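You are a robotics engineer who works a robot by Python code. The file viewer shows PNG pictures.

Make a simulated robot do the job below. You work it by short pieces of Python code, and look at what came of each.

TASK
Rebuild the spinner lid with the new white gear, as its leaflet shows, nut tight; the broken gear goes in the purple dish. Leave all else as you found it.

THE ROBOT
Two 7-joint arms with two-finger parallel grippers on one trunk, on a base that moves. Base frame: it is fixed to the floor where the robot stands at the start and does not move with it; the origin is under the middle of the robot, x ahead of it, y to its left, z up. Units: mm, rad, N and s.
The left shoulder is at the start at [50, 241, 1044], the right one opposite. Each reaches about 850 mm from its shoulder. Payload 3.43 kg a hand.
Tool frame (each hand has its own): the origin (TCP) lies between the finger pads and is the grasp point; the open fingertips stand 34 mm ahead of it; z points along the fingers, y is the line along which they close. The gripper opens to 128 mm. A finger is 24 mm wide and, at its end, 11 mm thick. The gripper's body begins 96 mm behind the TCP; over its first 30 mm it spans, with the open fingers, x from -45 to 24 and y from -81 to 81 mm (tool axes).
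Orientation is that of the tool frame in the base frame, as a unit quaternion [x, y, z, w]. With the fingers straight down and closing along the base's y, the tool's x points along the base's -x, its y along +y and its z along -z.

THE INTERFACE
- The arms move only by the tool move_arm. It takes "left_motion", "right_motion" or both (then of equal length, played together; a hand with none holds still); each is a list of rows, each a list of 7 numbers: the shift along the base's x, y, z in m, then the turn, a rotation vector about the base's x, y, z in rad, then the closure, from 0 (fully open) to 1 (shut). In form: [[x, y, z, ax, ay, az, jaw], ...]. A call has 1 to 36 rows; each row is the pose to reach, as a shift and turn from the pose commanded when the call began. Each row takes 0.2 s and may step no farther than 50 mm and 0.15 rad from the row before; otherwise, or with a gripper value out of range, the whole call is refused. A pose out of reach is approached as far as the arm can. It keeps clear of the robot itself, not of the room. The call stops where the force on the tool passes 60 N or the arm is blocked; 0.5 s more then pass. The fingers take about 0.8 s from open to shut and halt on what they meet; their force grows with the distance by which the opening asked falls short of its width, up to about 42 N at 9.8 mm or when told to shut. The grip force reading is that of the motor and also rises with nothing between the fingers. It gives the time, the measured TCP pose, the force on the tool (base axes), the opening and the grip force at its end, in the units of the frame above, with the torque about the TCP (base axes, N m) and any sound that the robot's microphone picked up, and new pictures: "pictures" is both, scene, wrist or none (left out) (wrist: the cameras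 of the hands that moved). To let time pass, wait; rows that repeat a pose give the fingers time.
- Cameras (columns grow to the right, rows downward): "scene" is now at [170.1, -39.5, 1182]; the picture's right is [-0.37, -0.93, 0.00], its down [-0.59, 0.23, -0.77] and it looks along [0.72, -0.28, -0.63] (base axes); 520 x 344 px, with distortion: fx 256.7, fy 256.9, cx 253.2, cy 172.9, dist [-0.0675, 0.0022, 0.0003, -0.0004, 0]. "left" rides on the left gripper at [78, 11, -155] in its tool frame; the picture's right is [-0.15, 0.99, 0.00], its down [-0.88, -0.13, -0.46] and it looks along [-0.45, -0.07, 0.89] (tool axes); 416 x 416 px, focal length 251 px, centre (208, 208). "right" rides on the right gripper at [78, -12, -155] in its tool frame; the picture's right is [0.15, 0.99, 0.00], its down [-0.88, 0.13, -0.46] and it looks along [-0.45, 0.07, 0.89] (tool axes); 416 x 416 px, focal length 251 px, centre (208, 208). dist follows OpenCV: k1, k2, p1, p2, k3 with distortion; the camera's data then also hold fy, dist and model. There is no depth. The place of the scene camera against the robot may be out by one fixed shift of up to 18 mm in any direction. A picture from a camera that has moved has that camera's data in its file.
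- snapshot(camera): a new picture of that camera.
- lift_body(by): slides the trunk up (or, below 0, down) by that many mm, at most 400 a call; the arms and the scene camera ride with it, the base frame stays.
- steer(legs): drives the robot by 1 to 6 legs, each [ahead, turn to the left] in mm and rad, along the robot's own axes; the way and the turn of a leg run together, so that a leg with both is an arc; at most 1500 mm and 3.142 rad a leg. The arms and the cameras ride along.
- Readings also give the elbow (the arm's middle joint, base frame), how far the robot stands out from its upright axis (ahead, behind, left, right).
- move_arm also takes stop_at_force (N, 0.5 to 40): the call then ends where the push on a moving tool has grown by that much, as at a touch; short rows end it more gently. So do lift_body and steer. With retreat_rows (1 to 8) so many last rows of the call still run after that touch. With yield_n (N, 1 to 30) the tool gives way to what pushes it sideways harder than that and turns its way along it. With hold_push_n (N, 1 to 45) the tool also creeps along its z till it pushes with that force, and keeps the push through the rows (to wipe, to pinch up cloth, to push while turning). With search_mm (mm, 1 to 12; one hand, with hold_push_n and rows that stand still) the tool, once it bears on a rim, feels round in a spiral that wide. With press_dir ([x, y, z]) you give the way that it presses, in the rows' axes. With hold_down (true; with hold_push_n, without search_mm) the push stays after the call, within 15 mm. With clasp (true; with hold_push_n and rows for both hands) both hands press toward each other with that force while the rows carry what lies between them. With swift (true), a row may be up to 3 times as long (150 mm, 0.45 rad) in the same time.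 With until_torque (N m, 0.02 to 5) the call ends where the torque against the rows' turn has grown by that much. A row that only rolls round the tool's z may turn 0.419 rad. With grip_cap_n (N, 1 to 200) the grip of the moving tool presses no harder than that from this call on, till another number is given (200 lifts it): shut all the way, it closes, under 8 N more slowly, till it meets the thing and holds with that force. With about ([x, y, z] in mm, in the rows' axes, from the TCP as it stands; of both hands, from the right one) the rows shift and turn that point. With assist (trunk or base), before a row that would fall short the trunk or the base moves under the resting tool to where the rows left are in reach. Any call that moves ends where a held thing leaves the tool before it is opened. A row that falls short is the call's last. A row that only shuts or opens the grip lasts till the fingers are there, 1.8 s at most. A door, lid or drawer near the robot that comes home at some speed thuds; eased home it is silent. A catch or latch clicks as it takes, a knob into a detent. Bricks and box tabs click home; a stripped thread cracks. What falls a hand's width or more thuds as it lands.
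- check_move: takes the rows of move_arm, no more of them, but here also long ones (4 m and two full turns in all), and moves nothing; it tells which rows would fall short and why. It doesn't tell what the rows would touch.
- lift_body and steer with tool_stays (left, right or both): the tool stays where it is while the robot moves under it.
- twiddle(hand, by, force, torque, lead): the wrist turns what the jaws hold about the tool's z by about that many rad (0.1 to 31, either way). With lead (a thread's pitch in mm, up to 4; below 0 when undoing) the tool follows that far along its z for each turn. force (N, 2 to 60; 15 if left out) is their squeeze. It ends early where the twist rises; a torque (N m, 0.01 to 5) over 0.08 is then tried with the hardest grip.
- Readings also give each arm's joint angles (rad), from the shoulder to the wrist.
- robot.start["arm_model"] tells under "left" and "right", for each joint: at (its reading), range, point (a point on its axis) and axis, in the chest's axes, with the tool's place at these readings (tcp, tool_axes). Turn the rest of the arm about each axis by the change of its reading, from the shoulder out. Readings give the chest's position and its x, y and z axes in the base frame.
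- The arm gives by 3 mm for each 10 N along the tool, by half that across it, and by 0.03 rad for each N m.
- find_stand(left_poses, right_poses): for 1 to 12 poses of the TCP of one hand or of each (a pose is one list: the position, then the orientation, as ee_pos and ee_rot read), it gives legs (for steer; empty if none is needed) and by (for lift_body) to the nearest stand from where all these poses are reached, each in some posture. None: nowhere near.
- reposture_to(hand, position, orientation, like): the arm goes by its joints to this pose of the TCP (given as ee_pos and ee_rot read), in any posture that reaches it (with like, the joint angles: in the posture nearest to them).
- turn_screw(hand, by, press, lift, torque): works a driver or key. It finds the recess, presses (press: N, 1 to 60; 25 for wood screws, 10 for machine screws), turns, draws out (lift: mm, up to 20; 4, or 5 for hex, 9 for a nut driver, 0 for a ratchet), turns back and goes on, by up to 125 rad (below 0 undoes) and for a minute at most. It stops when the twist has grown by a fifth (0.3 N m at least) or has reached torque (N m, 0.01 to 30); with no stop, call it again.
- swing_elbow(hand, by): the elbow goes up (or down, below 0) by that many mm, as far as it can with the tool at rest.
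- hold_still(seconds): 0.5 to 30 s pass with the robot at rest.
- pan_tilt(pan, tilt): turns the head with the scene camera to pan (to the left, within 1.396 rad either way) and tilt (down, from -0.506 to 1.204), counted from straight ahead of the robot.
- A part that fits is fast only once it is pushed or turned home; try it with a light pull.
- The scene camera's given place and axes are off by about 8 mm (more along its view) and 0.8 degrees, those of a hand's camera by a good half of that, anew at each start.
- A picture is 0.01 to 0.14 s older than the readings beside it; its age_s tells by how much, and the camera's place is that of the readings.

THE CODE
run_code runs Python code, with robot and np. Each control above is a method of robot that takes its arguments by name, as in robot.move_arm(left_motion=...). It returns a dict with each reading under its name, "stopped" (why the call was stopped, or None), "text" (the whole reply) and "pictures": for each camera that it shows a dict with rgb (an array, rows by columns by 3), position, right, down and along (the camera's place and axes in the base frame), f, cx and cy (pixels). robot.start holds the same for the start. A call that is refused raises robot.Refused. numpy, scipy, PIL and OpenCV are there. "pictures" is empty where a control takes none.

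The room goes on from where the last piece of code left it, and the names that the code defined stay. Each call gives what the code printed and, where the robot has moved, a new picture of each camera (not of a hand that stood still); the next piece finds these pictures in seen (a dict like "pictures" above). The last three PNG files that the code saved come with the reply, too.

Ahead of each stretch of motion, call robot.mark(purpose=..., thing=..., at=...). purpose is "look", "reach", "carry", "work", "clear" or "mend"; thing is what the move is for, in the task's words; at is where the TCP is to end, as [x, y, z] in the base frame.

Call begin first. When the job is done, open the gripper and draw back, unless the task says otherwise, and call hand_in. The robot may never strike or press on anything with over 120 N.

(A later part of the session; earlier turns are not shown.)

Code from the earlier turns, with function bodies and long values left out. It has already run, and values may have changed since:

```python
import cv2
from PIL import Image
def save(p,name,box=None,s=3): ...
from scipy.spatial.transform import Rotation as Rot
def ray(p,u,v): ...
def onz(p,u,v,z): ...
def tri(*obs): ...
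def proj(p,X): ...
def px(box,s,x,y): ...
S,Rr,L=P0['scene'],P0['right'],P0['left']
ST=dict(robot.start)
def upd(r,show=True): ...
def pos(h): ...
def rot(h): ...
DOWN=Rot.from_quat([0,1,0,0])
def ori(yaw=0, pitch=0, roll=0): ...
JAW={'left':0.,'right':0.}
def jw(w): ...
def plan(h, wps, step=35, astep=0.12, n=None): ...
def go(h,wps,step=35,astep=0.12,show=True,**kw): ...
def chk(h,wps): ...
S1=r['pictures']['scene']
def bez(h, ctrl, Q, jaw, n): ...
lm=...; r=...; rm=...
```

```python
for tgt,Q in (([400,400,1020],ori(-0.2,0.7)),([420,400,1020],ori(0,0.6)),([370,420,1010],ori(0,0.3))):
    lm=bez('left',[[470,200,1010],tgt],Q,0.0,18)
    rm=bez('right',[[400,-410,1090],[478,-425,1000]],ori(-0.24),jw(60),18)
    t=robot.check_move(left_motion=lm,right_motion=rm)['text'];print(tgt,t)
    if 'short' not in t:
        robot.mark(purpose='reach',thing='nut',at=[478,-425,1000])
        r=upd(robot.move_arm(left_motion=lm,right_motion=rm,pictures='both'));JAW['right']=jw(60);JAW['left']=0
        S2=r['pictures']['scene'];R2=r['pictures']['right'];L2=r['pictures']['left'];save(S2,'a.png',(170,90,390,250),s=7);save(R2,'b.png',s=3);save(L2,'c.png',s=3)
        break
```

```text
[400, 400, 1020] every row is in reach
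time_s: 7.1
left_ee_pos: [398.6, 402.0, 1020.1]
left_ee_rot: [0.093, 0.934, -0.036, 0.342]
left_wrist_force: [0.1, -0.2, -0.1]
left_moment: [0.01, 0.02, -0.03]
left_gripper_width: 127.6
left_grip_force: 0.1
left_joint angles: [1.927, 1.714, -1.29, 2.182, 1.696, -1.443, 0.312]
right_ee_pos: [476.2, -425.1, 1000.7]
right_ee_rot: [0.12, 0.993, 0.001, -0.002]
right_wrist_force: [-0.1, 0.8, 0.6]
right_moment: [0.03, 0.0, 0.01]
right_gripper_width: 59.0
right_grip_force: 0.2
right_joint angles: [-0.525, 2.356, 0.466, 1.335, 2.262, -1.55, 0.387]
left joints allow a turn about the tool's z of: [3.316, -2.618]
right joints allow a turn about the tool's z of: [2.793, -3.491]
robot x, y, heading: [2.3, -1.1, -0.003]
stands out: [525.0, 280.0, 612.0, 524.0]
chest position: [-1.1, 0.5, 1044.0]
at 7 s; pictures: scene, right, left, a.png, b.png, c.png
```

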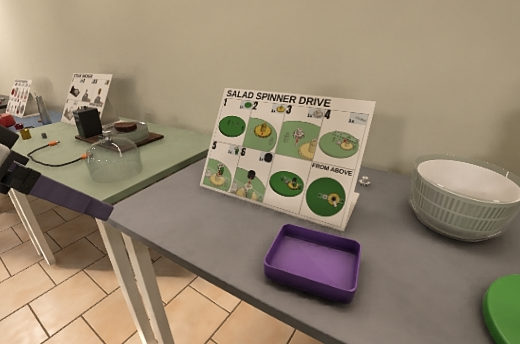

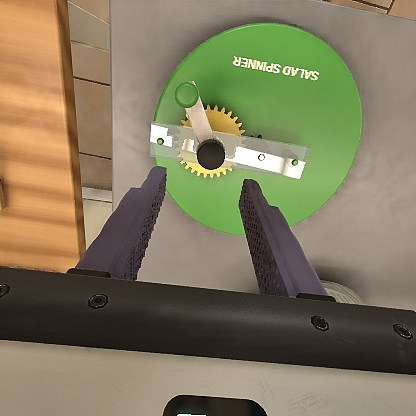

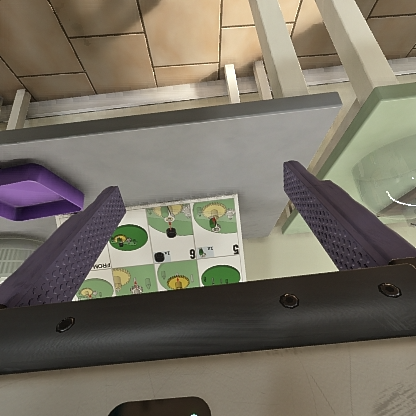

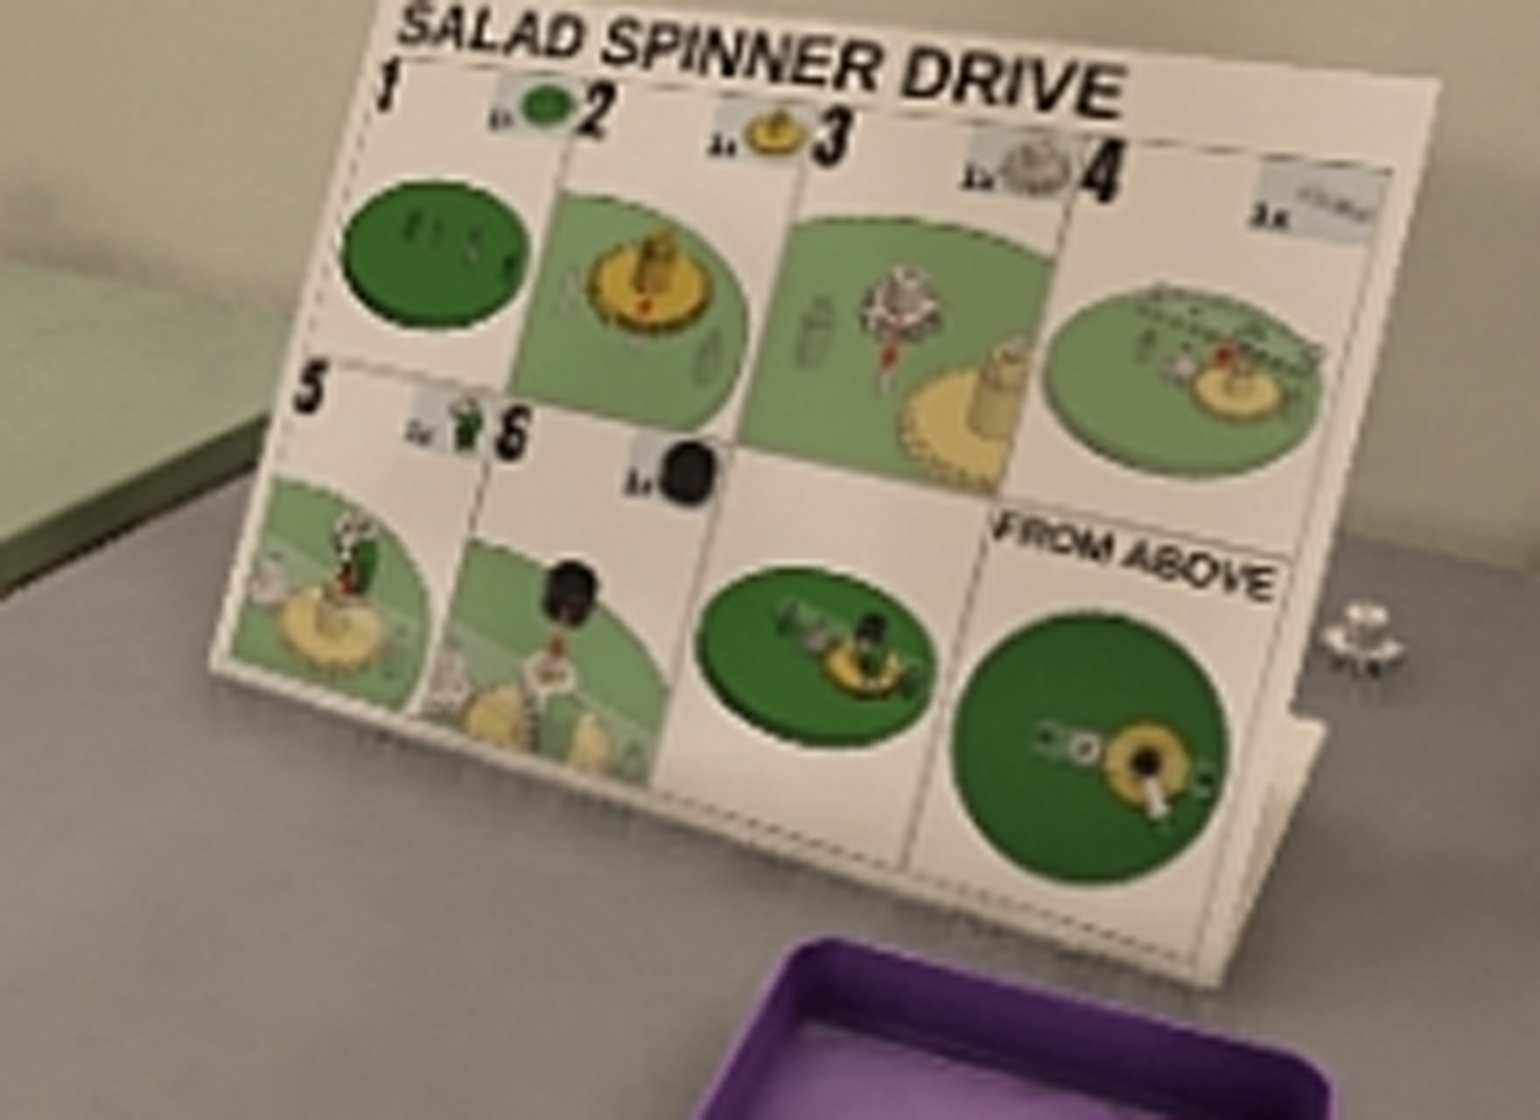

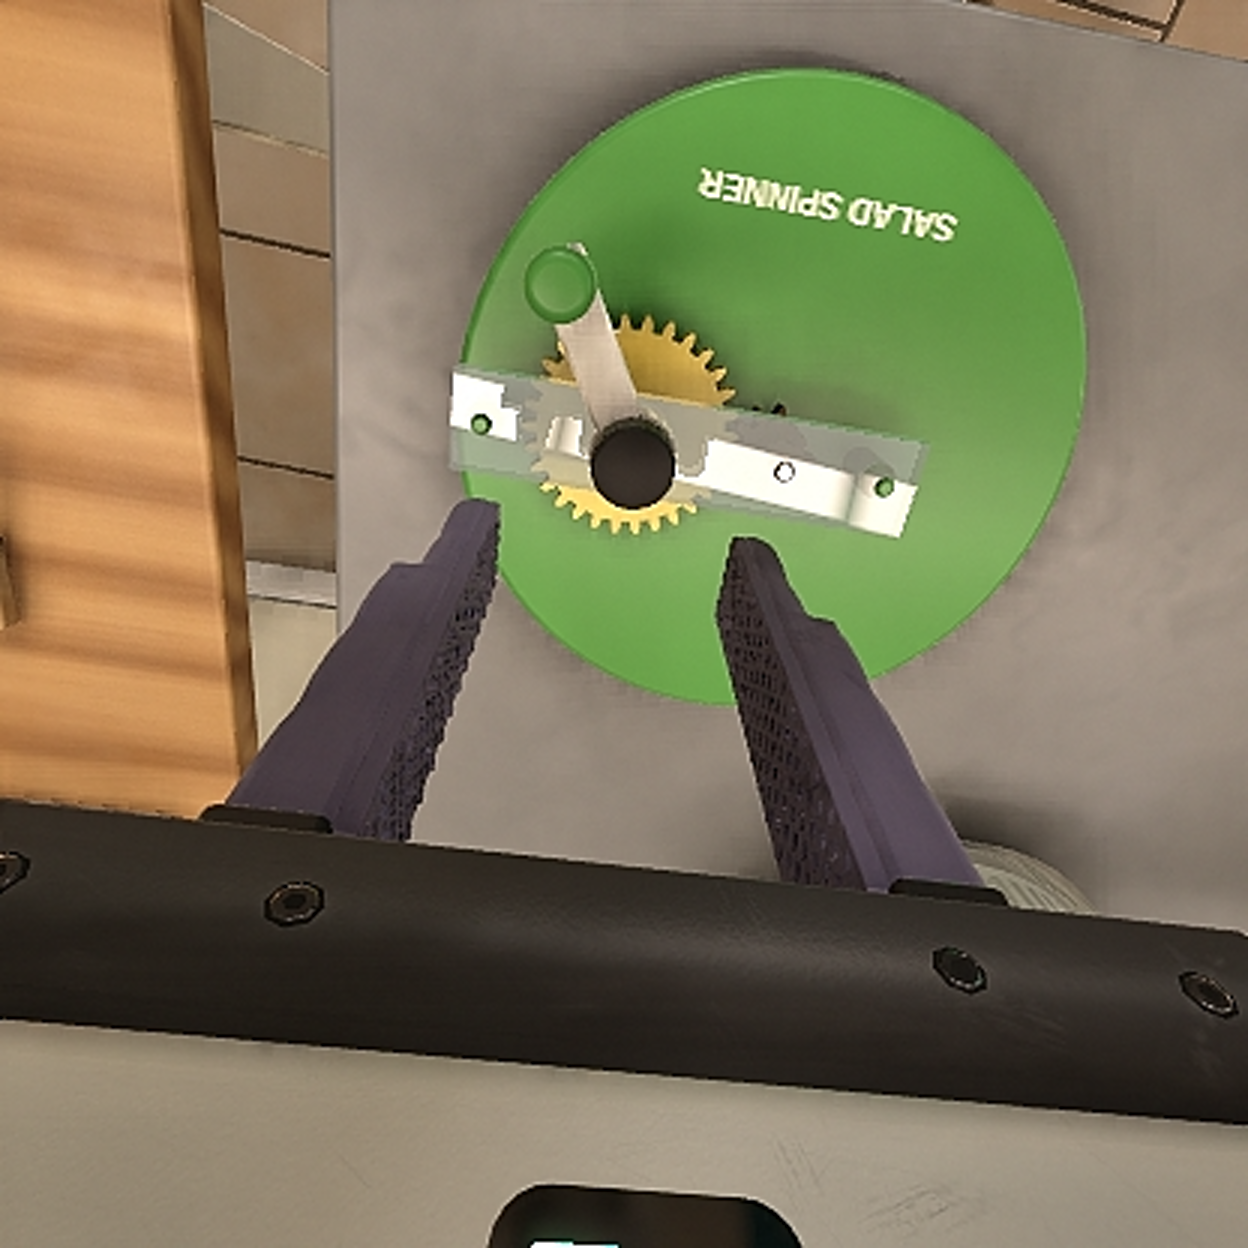

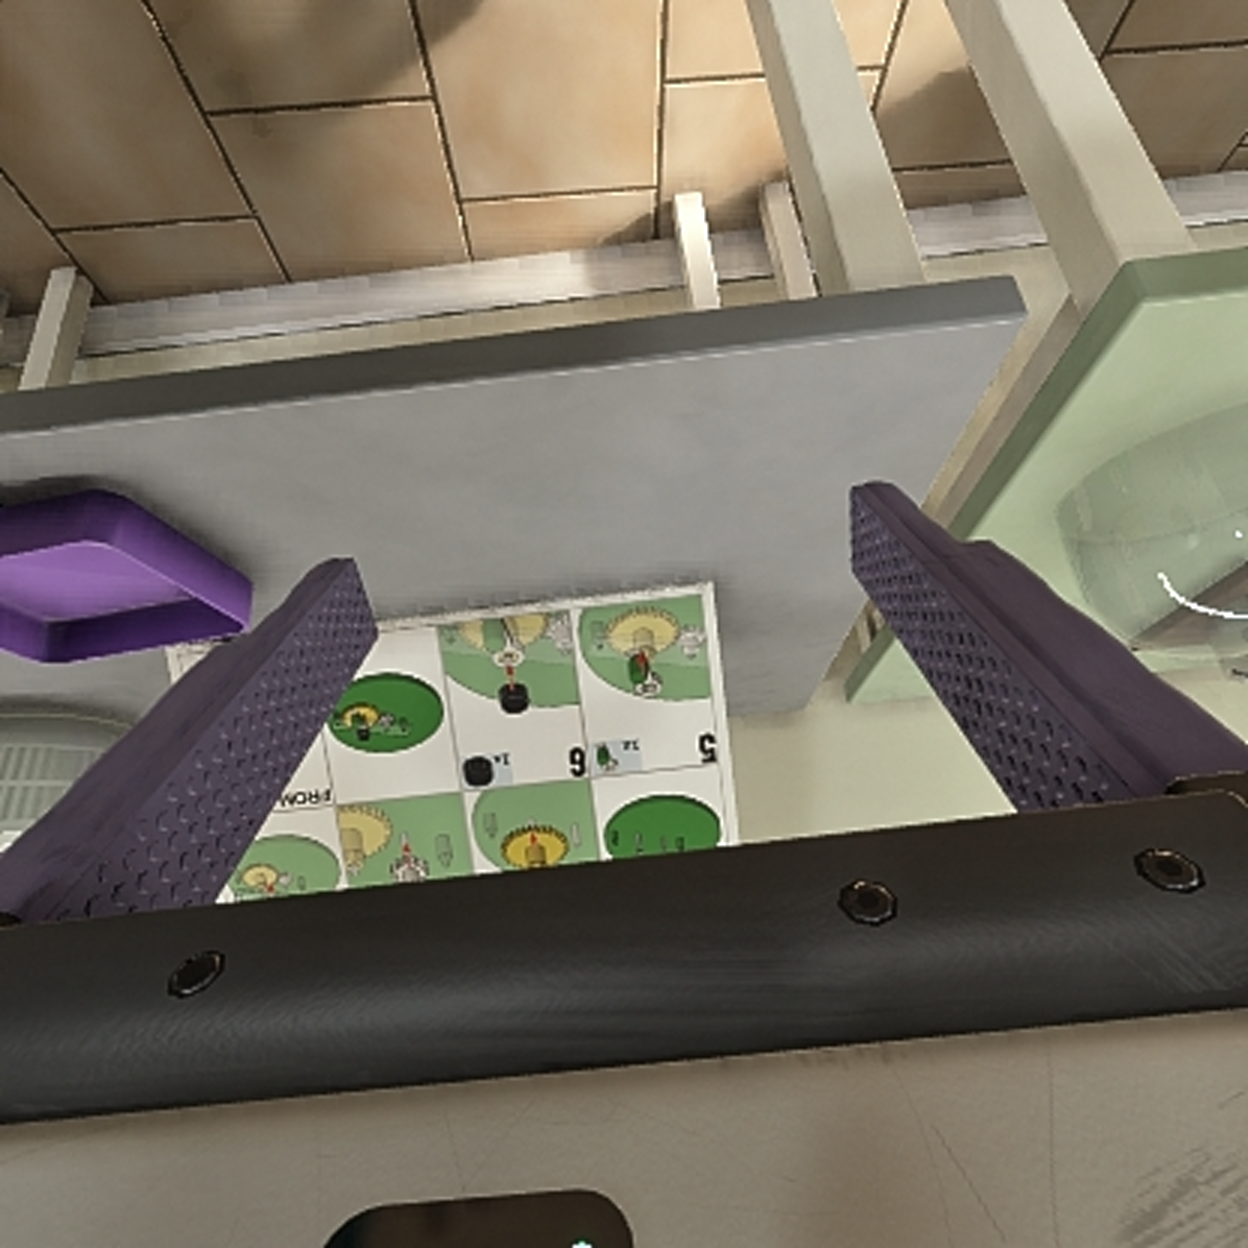

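```python
def snap(cam,n=4):
    ims=[]
    for i in range(n):
        r=robot.snapshot(camera=cam);p=r['pictures'][cam];ims.append(p['rgb'].astype(np.float32))
    p=dict(p);p['f32']=np.mean(ims,0);p['rgb']=np.clip(p['f32']+.5,0,255).astype(np.uint8)
    if cam!='scene': p['tp']=pos(cam);p['tR']=rot(cam);p['w']=ST[cam+'_gripper_width']
    return p
S2=snap('scene',6);L2=snap('left',6);R2=snap('right',6)
Rr['tp']=np.array(robot.start['right_ee_pos']);Rr['tR']=Rot.from_quat(robot.start['right_ee_rot']);Rr['w']=128
save(L2['rgb'][190:305,70:250][::-1,::-1],'a.png',s=8)
save(R2,'b.png',(140,70,320,220),s=8)
robot.mark(purpose='look',thing='spinner lid',at=[476,-425,1000])
r=upd(robot.pan_tilt(pan=-0.7,tilt=0.6),False)
S3=snap('scene',6);save(S3,'c.png',(180,70,380,250),s=6)
```

```text
at 9 s; pictures: scene, a.png, b.png, c.png
```

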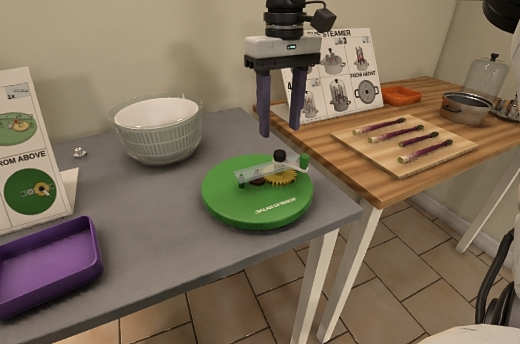

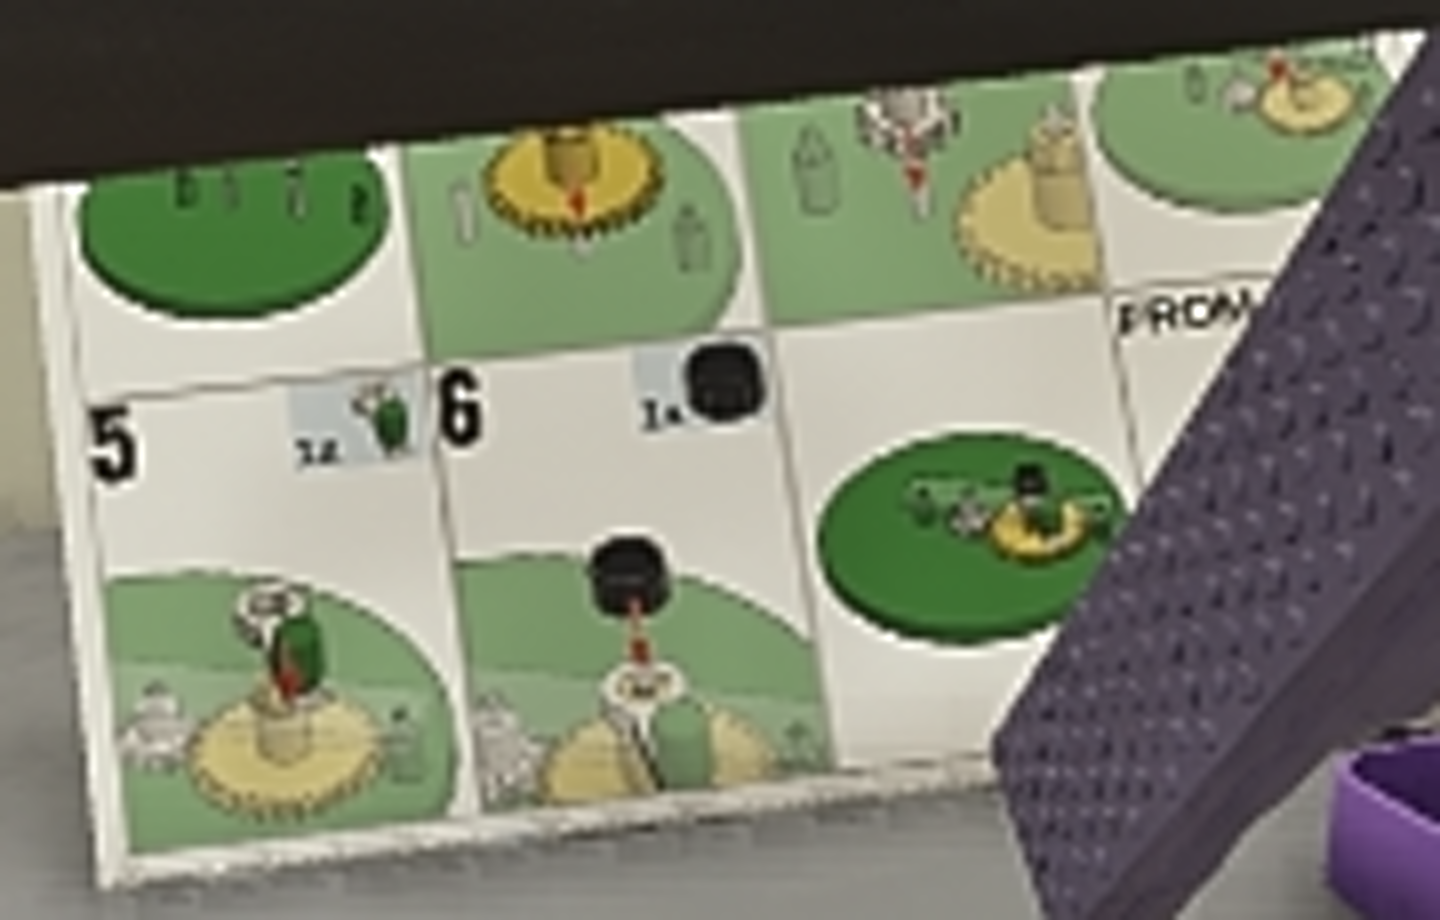

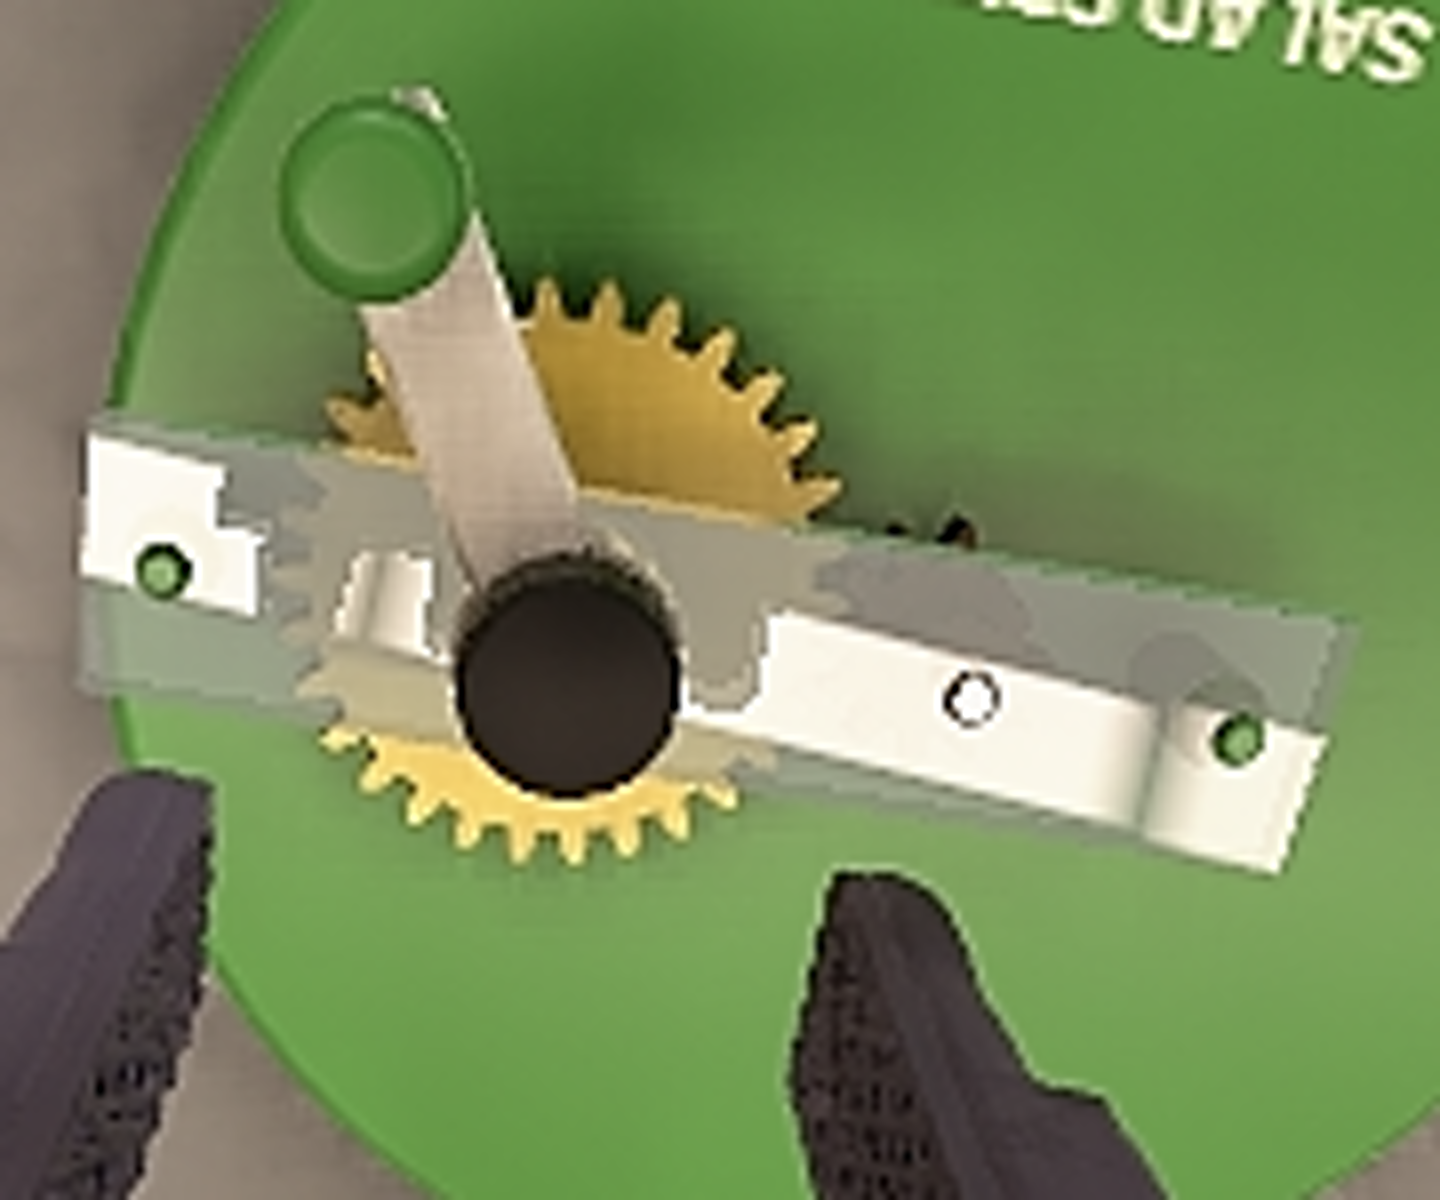

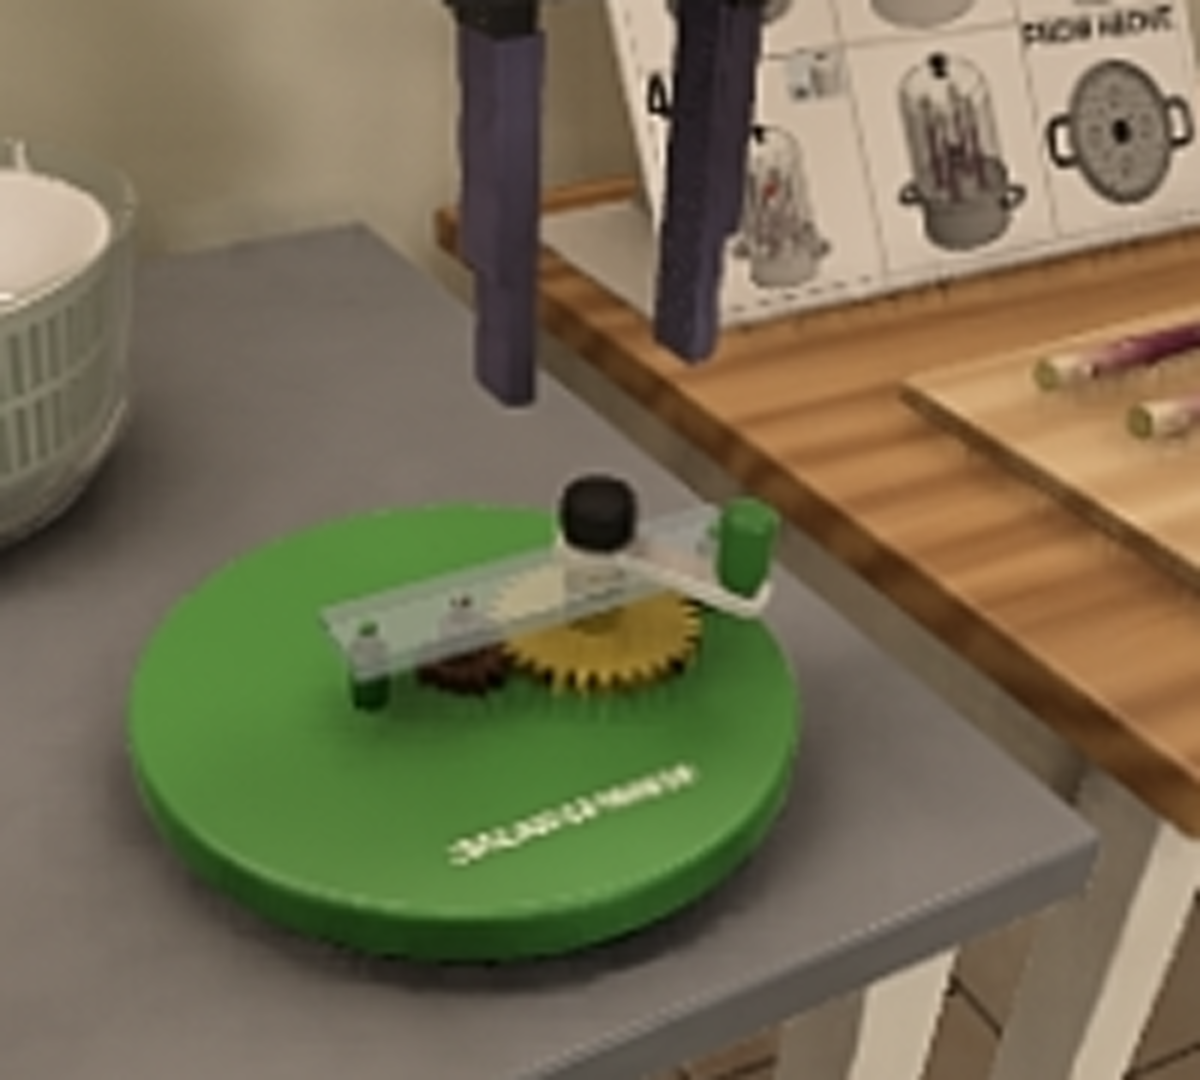

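```python
def draw(p,name,box,s,pts=(),lines=(),gamma=1.0):
    im=p['rgb'][box[1]:box[3],box[0]:box[2]]
    im=(255*(im/255.)**gamma).astype(np.uint8)
    im=cv2.resize(np.ascontiguousarray(im),None,fx=s,fy=s,interpolation=cv2.INTER_CUBIC)
    f=lambda X:((np.atleast_2d(proj(p,X))-box[:2]+.5)*s-.5)
    for X in pts:
        q=f(X)[0];cv2.drawMarker(im,(int(round(q[0])),int(round(q[1]))),(255,0,0),cv2.MARKER_CROSS,12,1)
    for l in lines: cv2.polylines(im,[np.round(f(l)).astype(np.int32)],False,(0,255,255),1,cv2.LINE_AA)
    Image.fromarray(im).save(name)
def T(p,x): return p['tp']+p['tR'].apply(x)
def fing(p,w=None):
    w=w or p['w']
    return [T(p,[[12,s*w/2,-80],[12,s*w/2,34],[-12,s*w/2,34],[-12,s*w/2,-80]]) for s in (-1,1)]
draw(R2,'a.png',(90,150,310,300),7,lines=fing(R2),gamma=0.6)
draw(Rr,'b.png',(40,140,390,310),4,lines=fing(Rr),gamma=0.6)
draw(S3,'c.png',(240,60,320,160),12,lines=fing(R2),gamma=0.6)
```

```text
at 9 s; pictures: a.png, b.png, c.png
```

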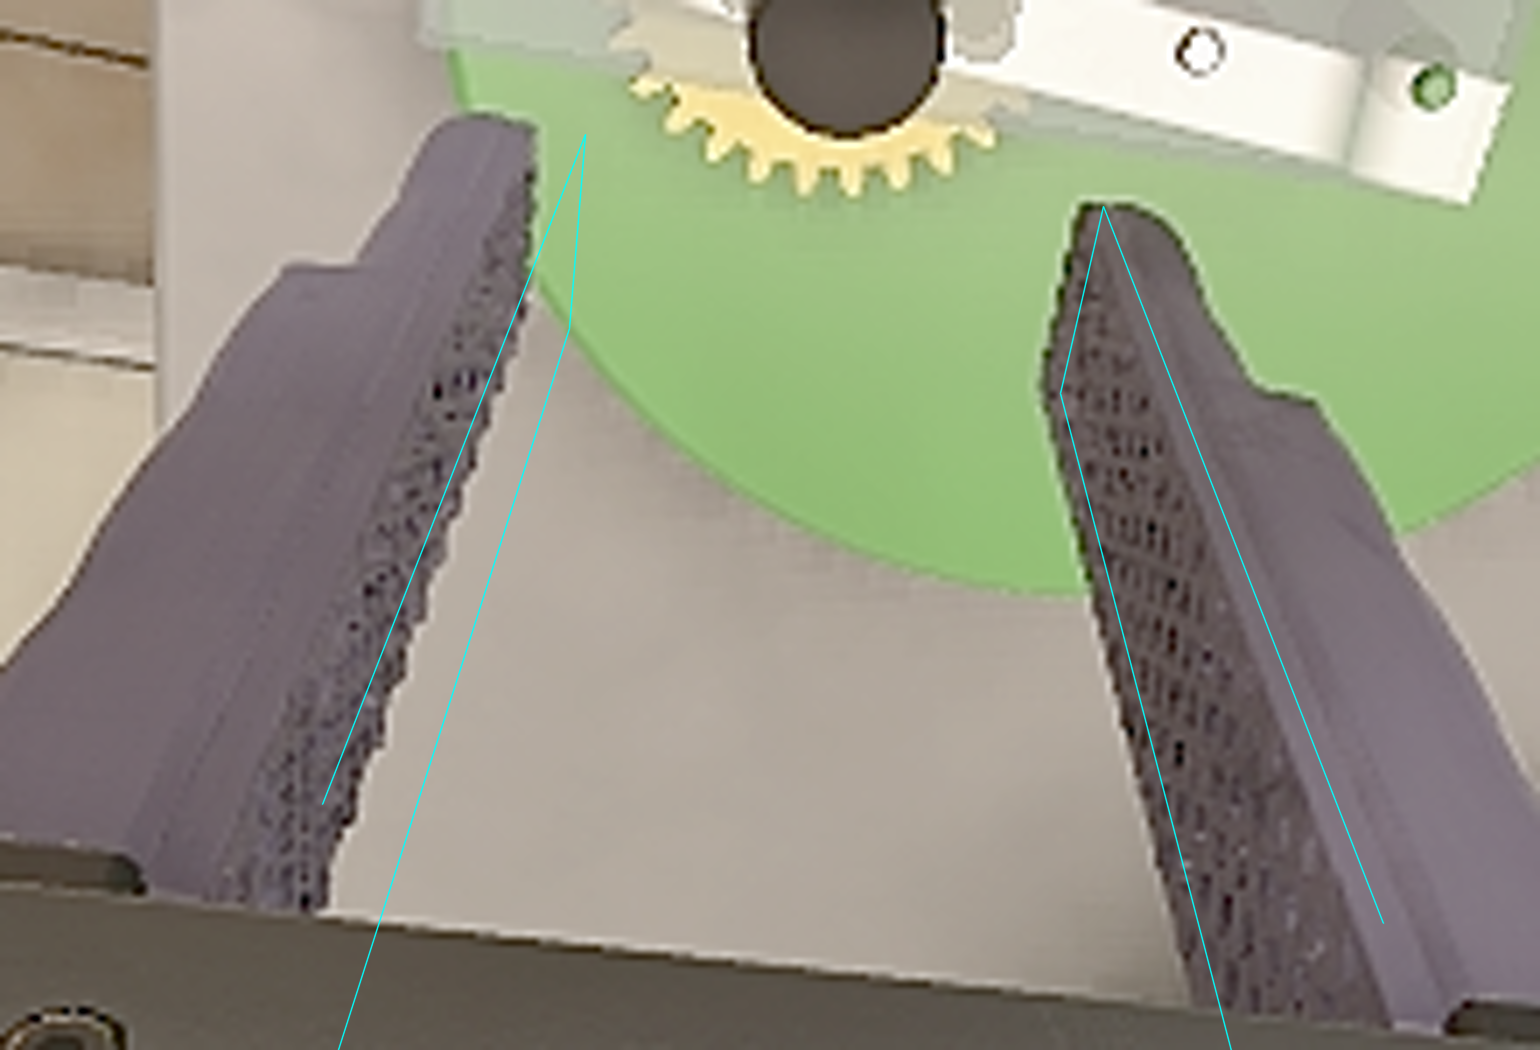

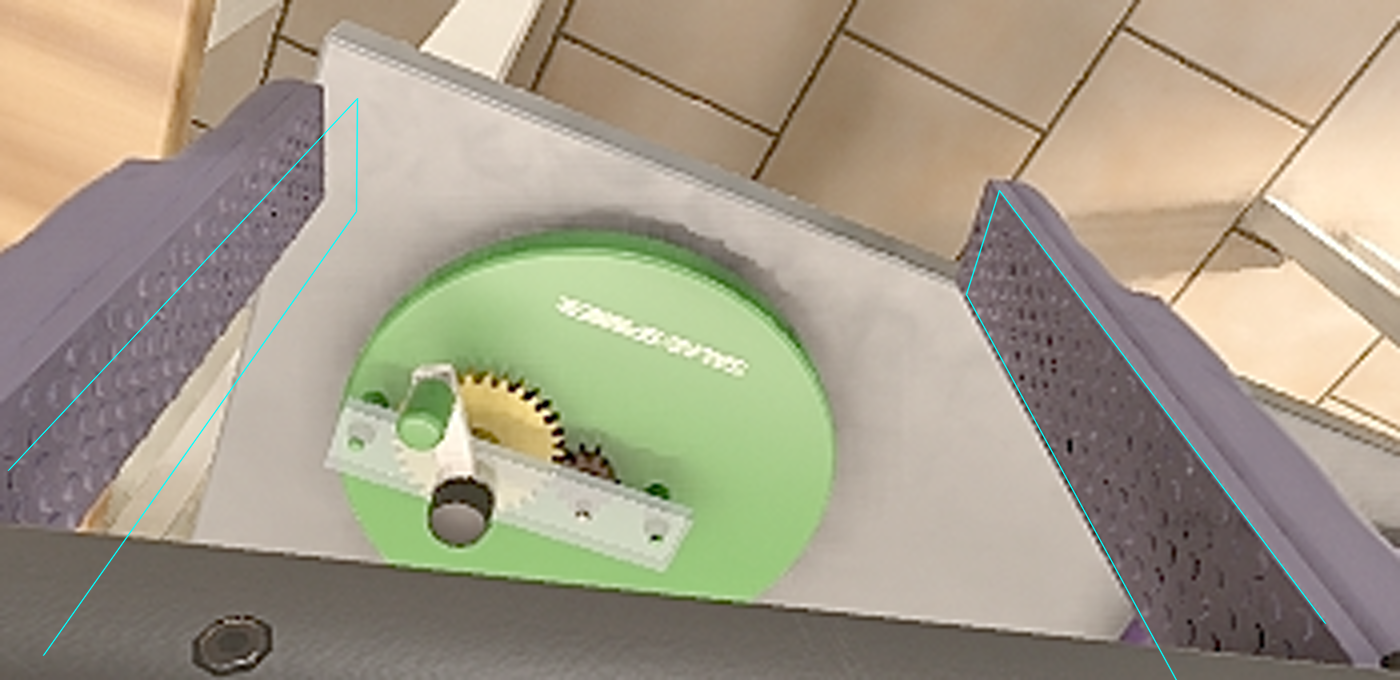

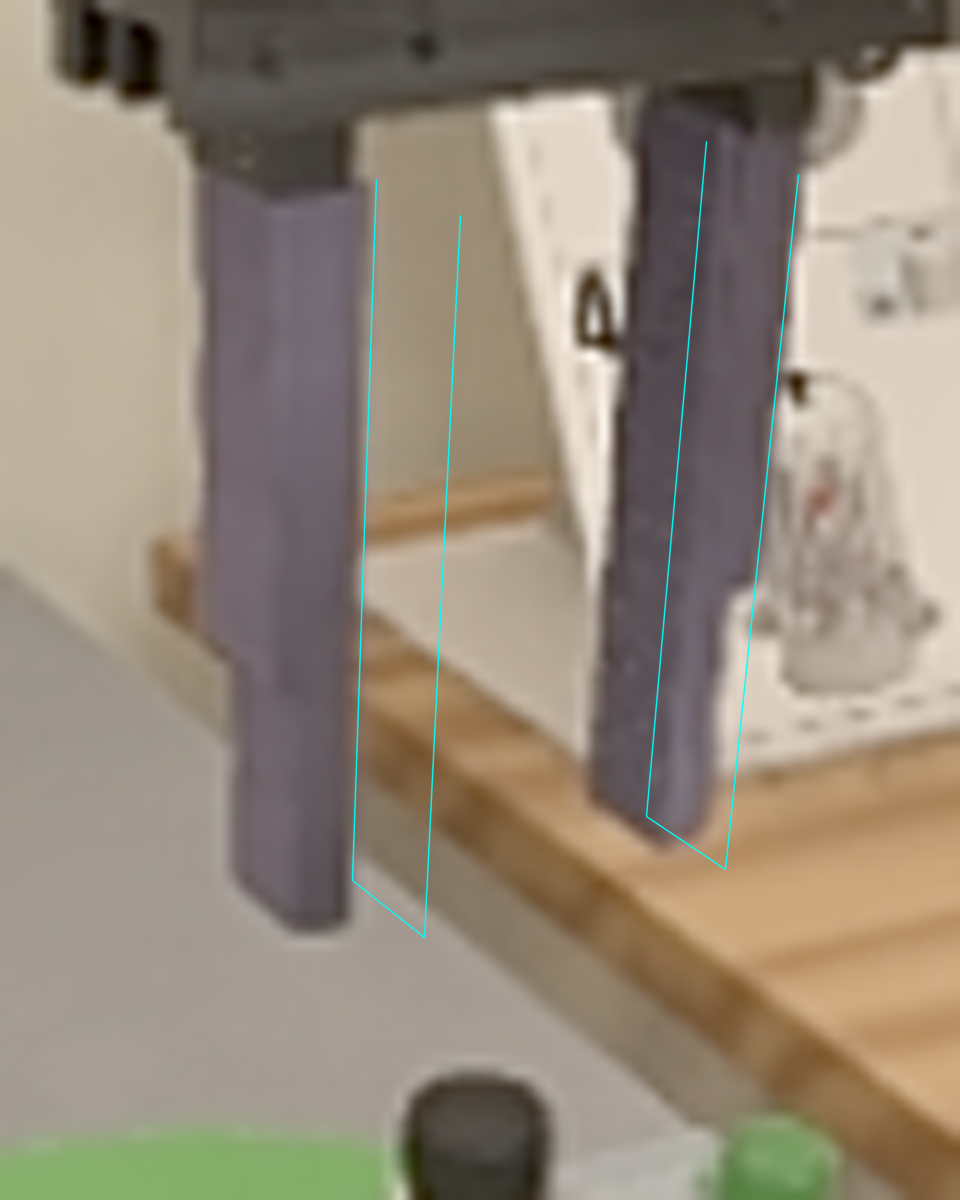

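```python
from scipy.optimize import least_squares
for p in (S,S1,S2,S3): p['cam']='scene'
for p in (Rr,R2): p['cam']='right'
_snap=snap
def snap(cam,n=4):
    p=_snap(cam,n);p['cam']=cam;return p
CAL=np.zeros(17)
def cor(p,c=None):
    c=CAL if c is None else c
    A=np.c_[p['right'],p['down'],p['along']];q=dict(p)
    if p['cam']=='right': t,w,b=c[0:3],c[3:6],0
    else: t,w,b=c[6:9],c[9:12],c[12:15]
    q['position']=p['position']+A@t+b;B=A@Rot.from_rotvec(w/1000).as_matrix()
    q['right'],q['down'],q['along']=B.T;return q
OBS=[];FOB=[]
def ob(p,box,s,sig=0.4,**kw):
    for k,v in kw.items(): OBS.append((k,p,np.array(px(box,s,*v)),sig))
ob(R2,(140,70),8,nut=(568,686),knob=(369,204),pinR=(162,572),axle=(971,698),pinL=(1240,741),bc=(1278,874))
ob(S3,(180,70),6,nut=(598,492),knob=(750,513),pinL=(368,628),axle=(461,601),bc=(321,611))
ob(S,(270,110),7,nut=(727,197),knob=(932,256),pinL=(407,302),axle=(529,294),pinR=(863,268),bc=(352,273))
ob(Rr,(100,180),6,nut=(327,546),knob=(270,405),pinL=(624,565),axle=(514,529),pinR=(174,425),bc=(640,618))
ob(S,(0,0),3,0.8,tc=(1368,655));ob(S3,(180,70),6,0.8,tc=(1098,835));ob(Rr,(40,140),4,0.8,tc=(325,42))
for p,hp,box,s,lst in [(R2,R2,(90,150),7,[(12,-1,538,122),(-12,-1,527,310),(12,1,1081,203),(-12,1,1039,385)]),(Rr,Rr,(40,140),4,[(12,-1,324,86),(-12,-1,324,198),(12,1,989,181),(-12,1,955,281)]),(S3,R2,(240,60),12,[(-12,-1,588,797),(12,-1,662,850),(12,1,348,922)])]:
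    for x,sy,u,v in lst: FOB.append((p,hp,x,sy,np.array(px(box,s,u,v))))
PRI=np.array([3,3,4,5,5,5, 5,5,8,9,9,9, 5,5,5, 2,1.])
def BA():
    global CAL,PT
    names=sorted({o[0] for o in OBS})
    X0=np.array([tri(*[(cor(p),*uv) for k,p,uv,s in OBS if k==n])[0] for n in names])
    def f(x):
        c=x[:17];X=dict(zip(names,x[17:].reshape(-1,3)));res=[c/PRI];C={}
        g=lambda p:C.setdefault(id(p),None) or C.__setitem__(id(p),cor(p,c)) or C[id(p)]
        for k,p,uv,s in OBS: res.append((proj(g(p),X[k])-uv)/s)
        for p,hp,xx,sy,uv in FOB: res.append((proj(g(p),T(hp,[xx,sy*(hp['w']+c[15])/2,34+c[16]]))-uv)/0.6)
        return np.concatenate(res)
    o=least_squares(f,np.r_[CAL,X0.ravel()],loss='soft_l1')
    CAL=o.x[:17];PT=dict(zip(names,o.x[17:].reshape(-1,3)));sd=np.sqrt(np.diag(np.linalg.inv(o.jac.T@o.jac)))
    print('cal',CAL,'\nrms',np.sqrt(np.mean(o.fun**2)))
    for i,n in enumerate(names): print(n,PT[n],sd[17+3*i:20+3*i])
BA()
```

```text
cal [ 2.64 -0.48  3.65 -9.67  6.45 -3.09  3.61  1.05 -4.1  -2.95  2.08  7.81
 -4.09 -3.45  0.33  1.69 -0.16] 
rms 0.8121850185609698
axle [ 477.89 -366.23  897.08] [0.8  0.61 1.7 ]
bc [ 505.48 -324.93  897.82] [1.09 0.83 1.79]
knob [ 411.03 -432.9   935.93] [0.63 0.4  1.51]
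nut [ 463.91 -417.5   926.26] [0.92 0.47 1.69]
pinL [ 486.68 -331.37  897.46] [0.9  0.79 1.8 ]
pinR [ 452.27 -467.33  897.56] [0.71 0.58 1.83]
tc [ 296.49 -498.28  834.23] [1.83 2.21 3.23]
at 9 s; pictures: none, as the robot has not moved
```

```python
def circ(c,r,z=None,n=48):
    a=np.linspace(0,2*np.pi,n+1);return np.c_[c[0]+r*np.cos(a),c[1]+r*np.sin(a),np.full(n+1,c[2] if z is None else z)]
U=PT['pinL']-PT['pinR'];U[2]=0;print(np.linalg.norm(U));U/=np.linalg.norm(U);V=np.array([U[1],-U[0],0]);YAW=np.arctan2(V[1],V[0]);print(YAW)
N=PT['nut'];A=PT['axle'];K=PT['knob']
for k in PT: print(k,(PT[k]-A)@U,(PT[k]-A)@V)
print('crank',np.linalg.norm((K-N)[:2]),np.arctan2(*(N-K)[1::-1]))
def rect(c,u0,u1,v0,v1,z,U_=None):
    U_=U if U_ is None else U_;V_=np.array([U_[1],-U_[0],0]);c=np.array([c[0],c[1],z])
    return np.array([c+U_*a+V_*b for a,b in((u0,v0),(u1,v0),(u1,v1),(u0,v1),(u0,v0))])
Kd=(K-N)*[1,1,0];Kd/=np.linalg.norm(Kd)
Ls=[circ(N,12,926),circ(N,12,909),circ(N,12.5,898),circ(K,9,936),circ(K,9,905),circ(A,110,864),circ(N,39.5,872),rect(A,-114,47,-16,16,897),rect(N,0,62,-8,8,904,Kd)]
draw(cor(S3),'a.png',(195,135,325,240),10,lines=Ls);draw(cor(Rr),'b.png',(110,185,260,300),9,lines=Ls);draw(cor(R2),'c.png',(140,10,370,245),5,lines=Ls)
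```

```text
140.24538182327709
-0.24784528839302108
axle 0.0 0.0
bc 46.80431929294811 16.613300853143546
knob -81.03405542945916 -48.46554682905618
nut -53.12945226974025 -0.9800200369673999
pinL 35.95329929151094 -0.03594389349958015
pinR -104.29208253176614 -0.03594389349957699
tc -172.52008072482414 -143.4656449182223
crank 55.07760100279946 0.28343966059211484
at 9 s; pictures: a.png, b.png, c.png
```

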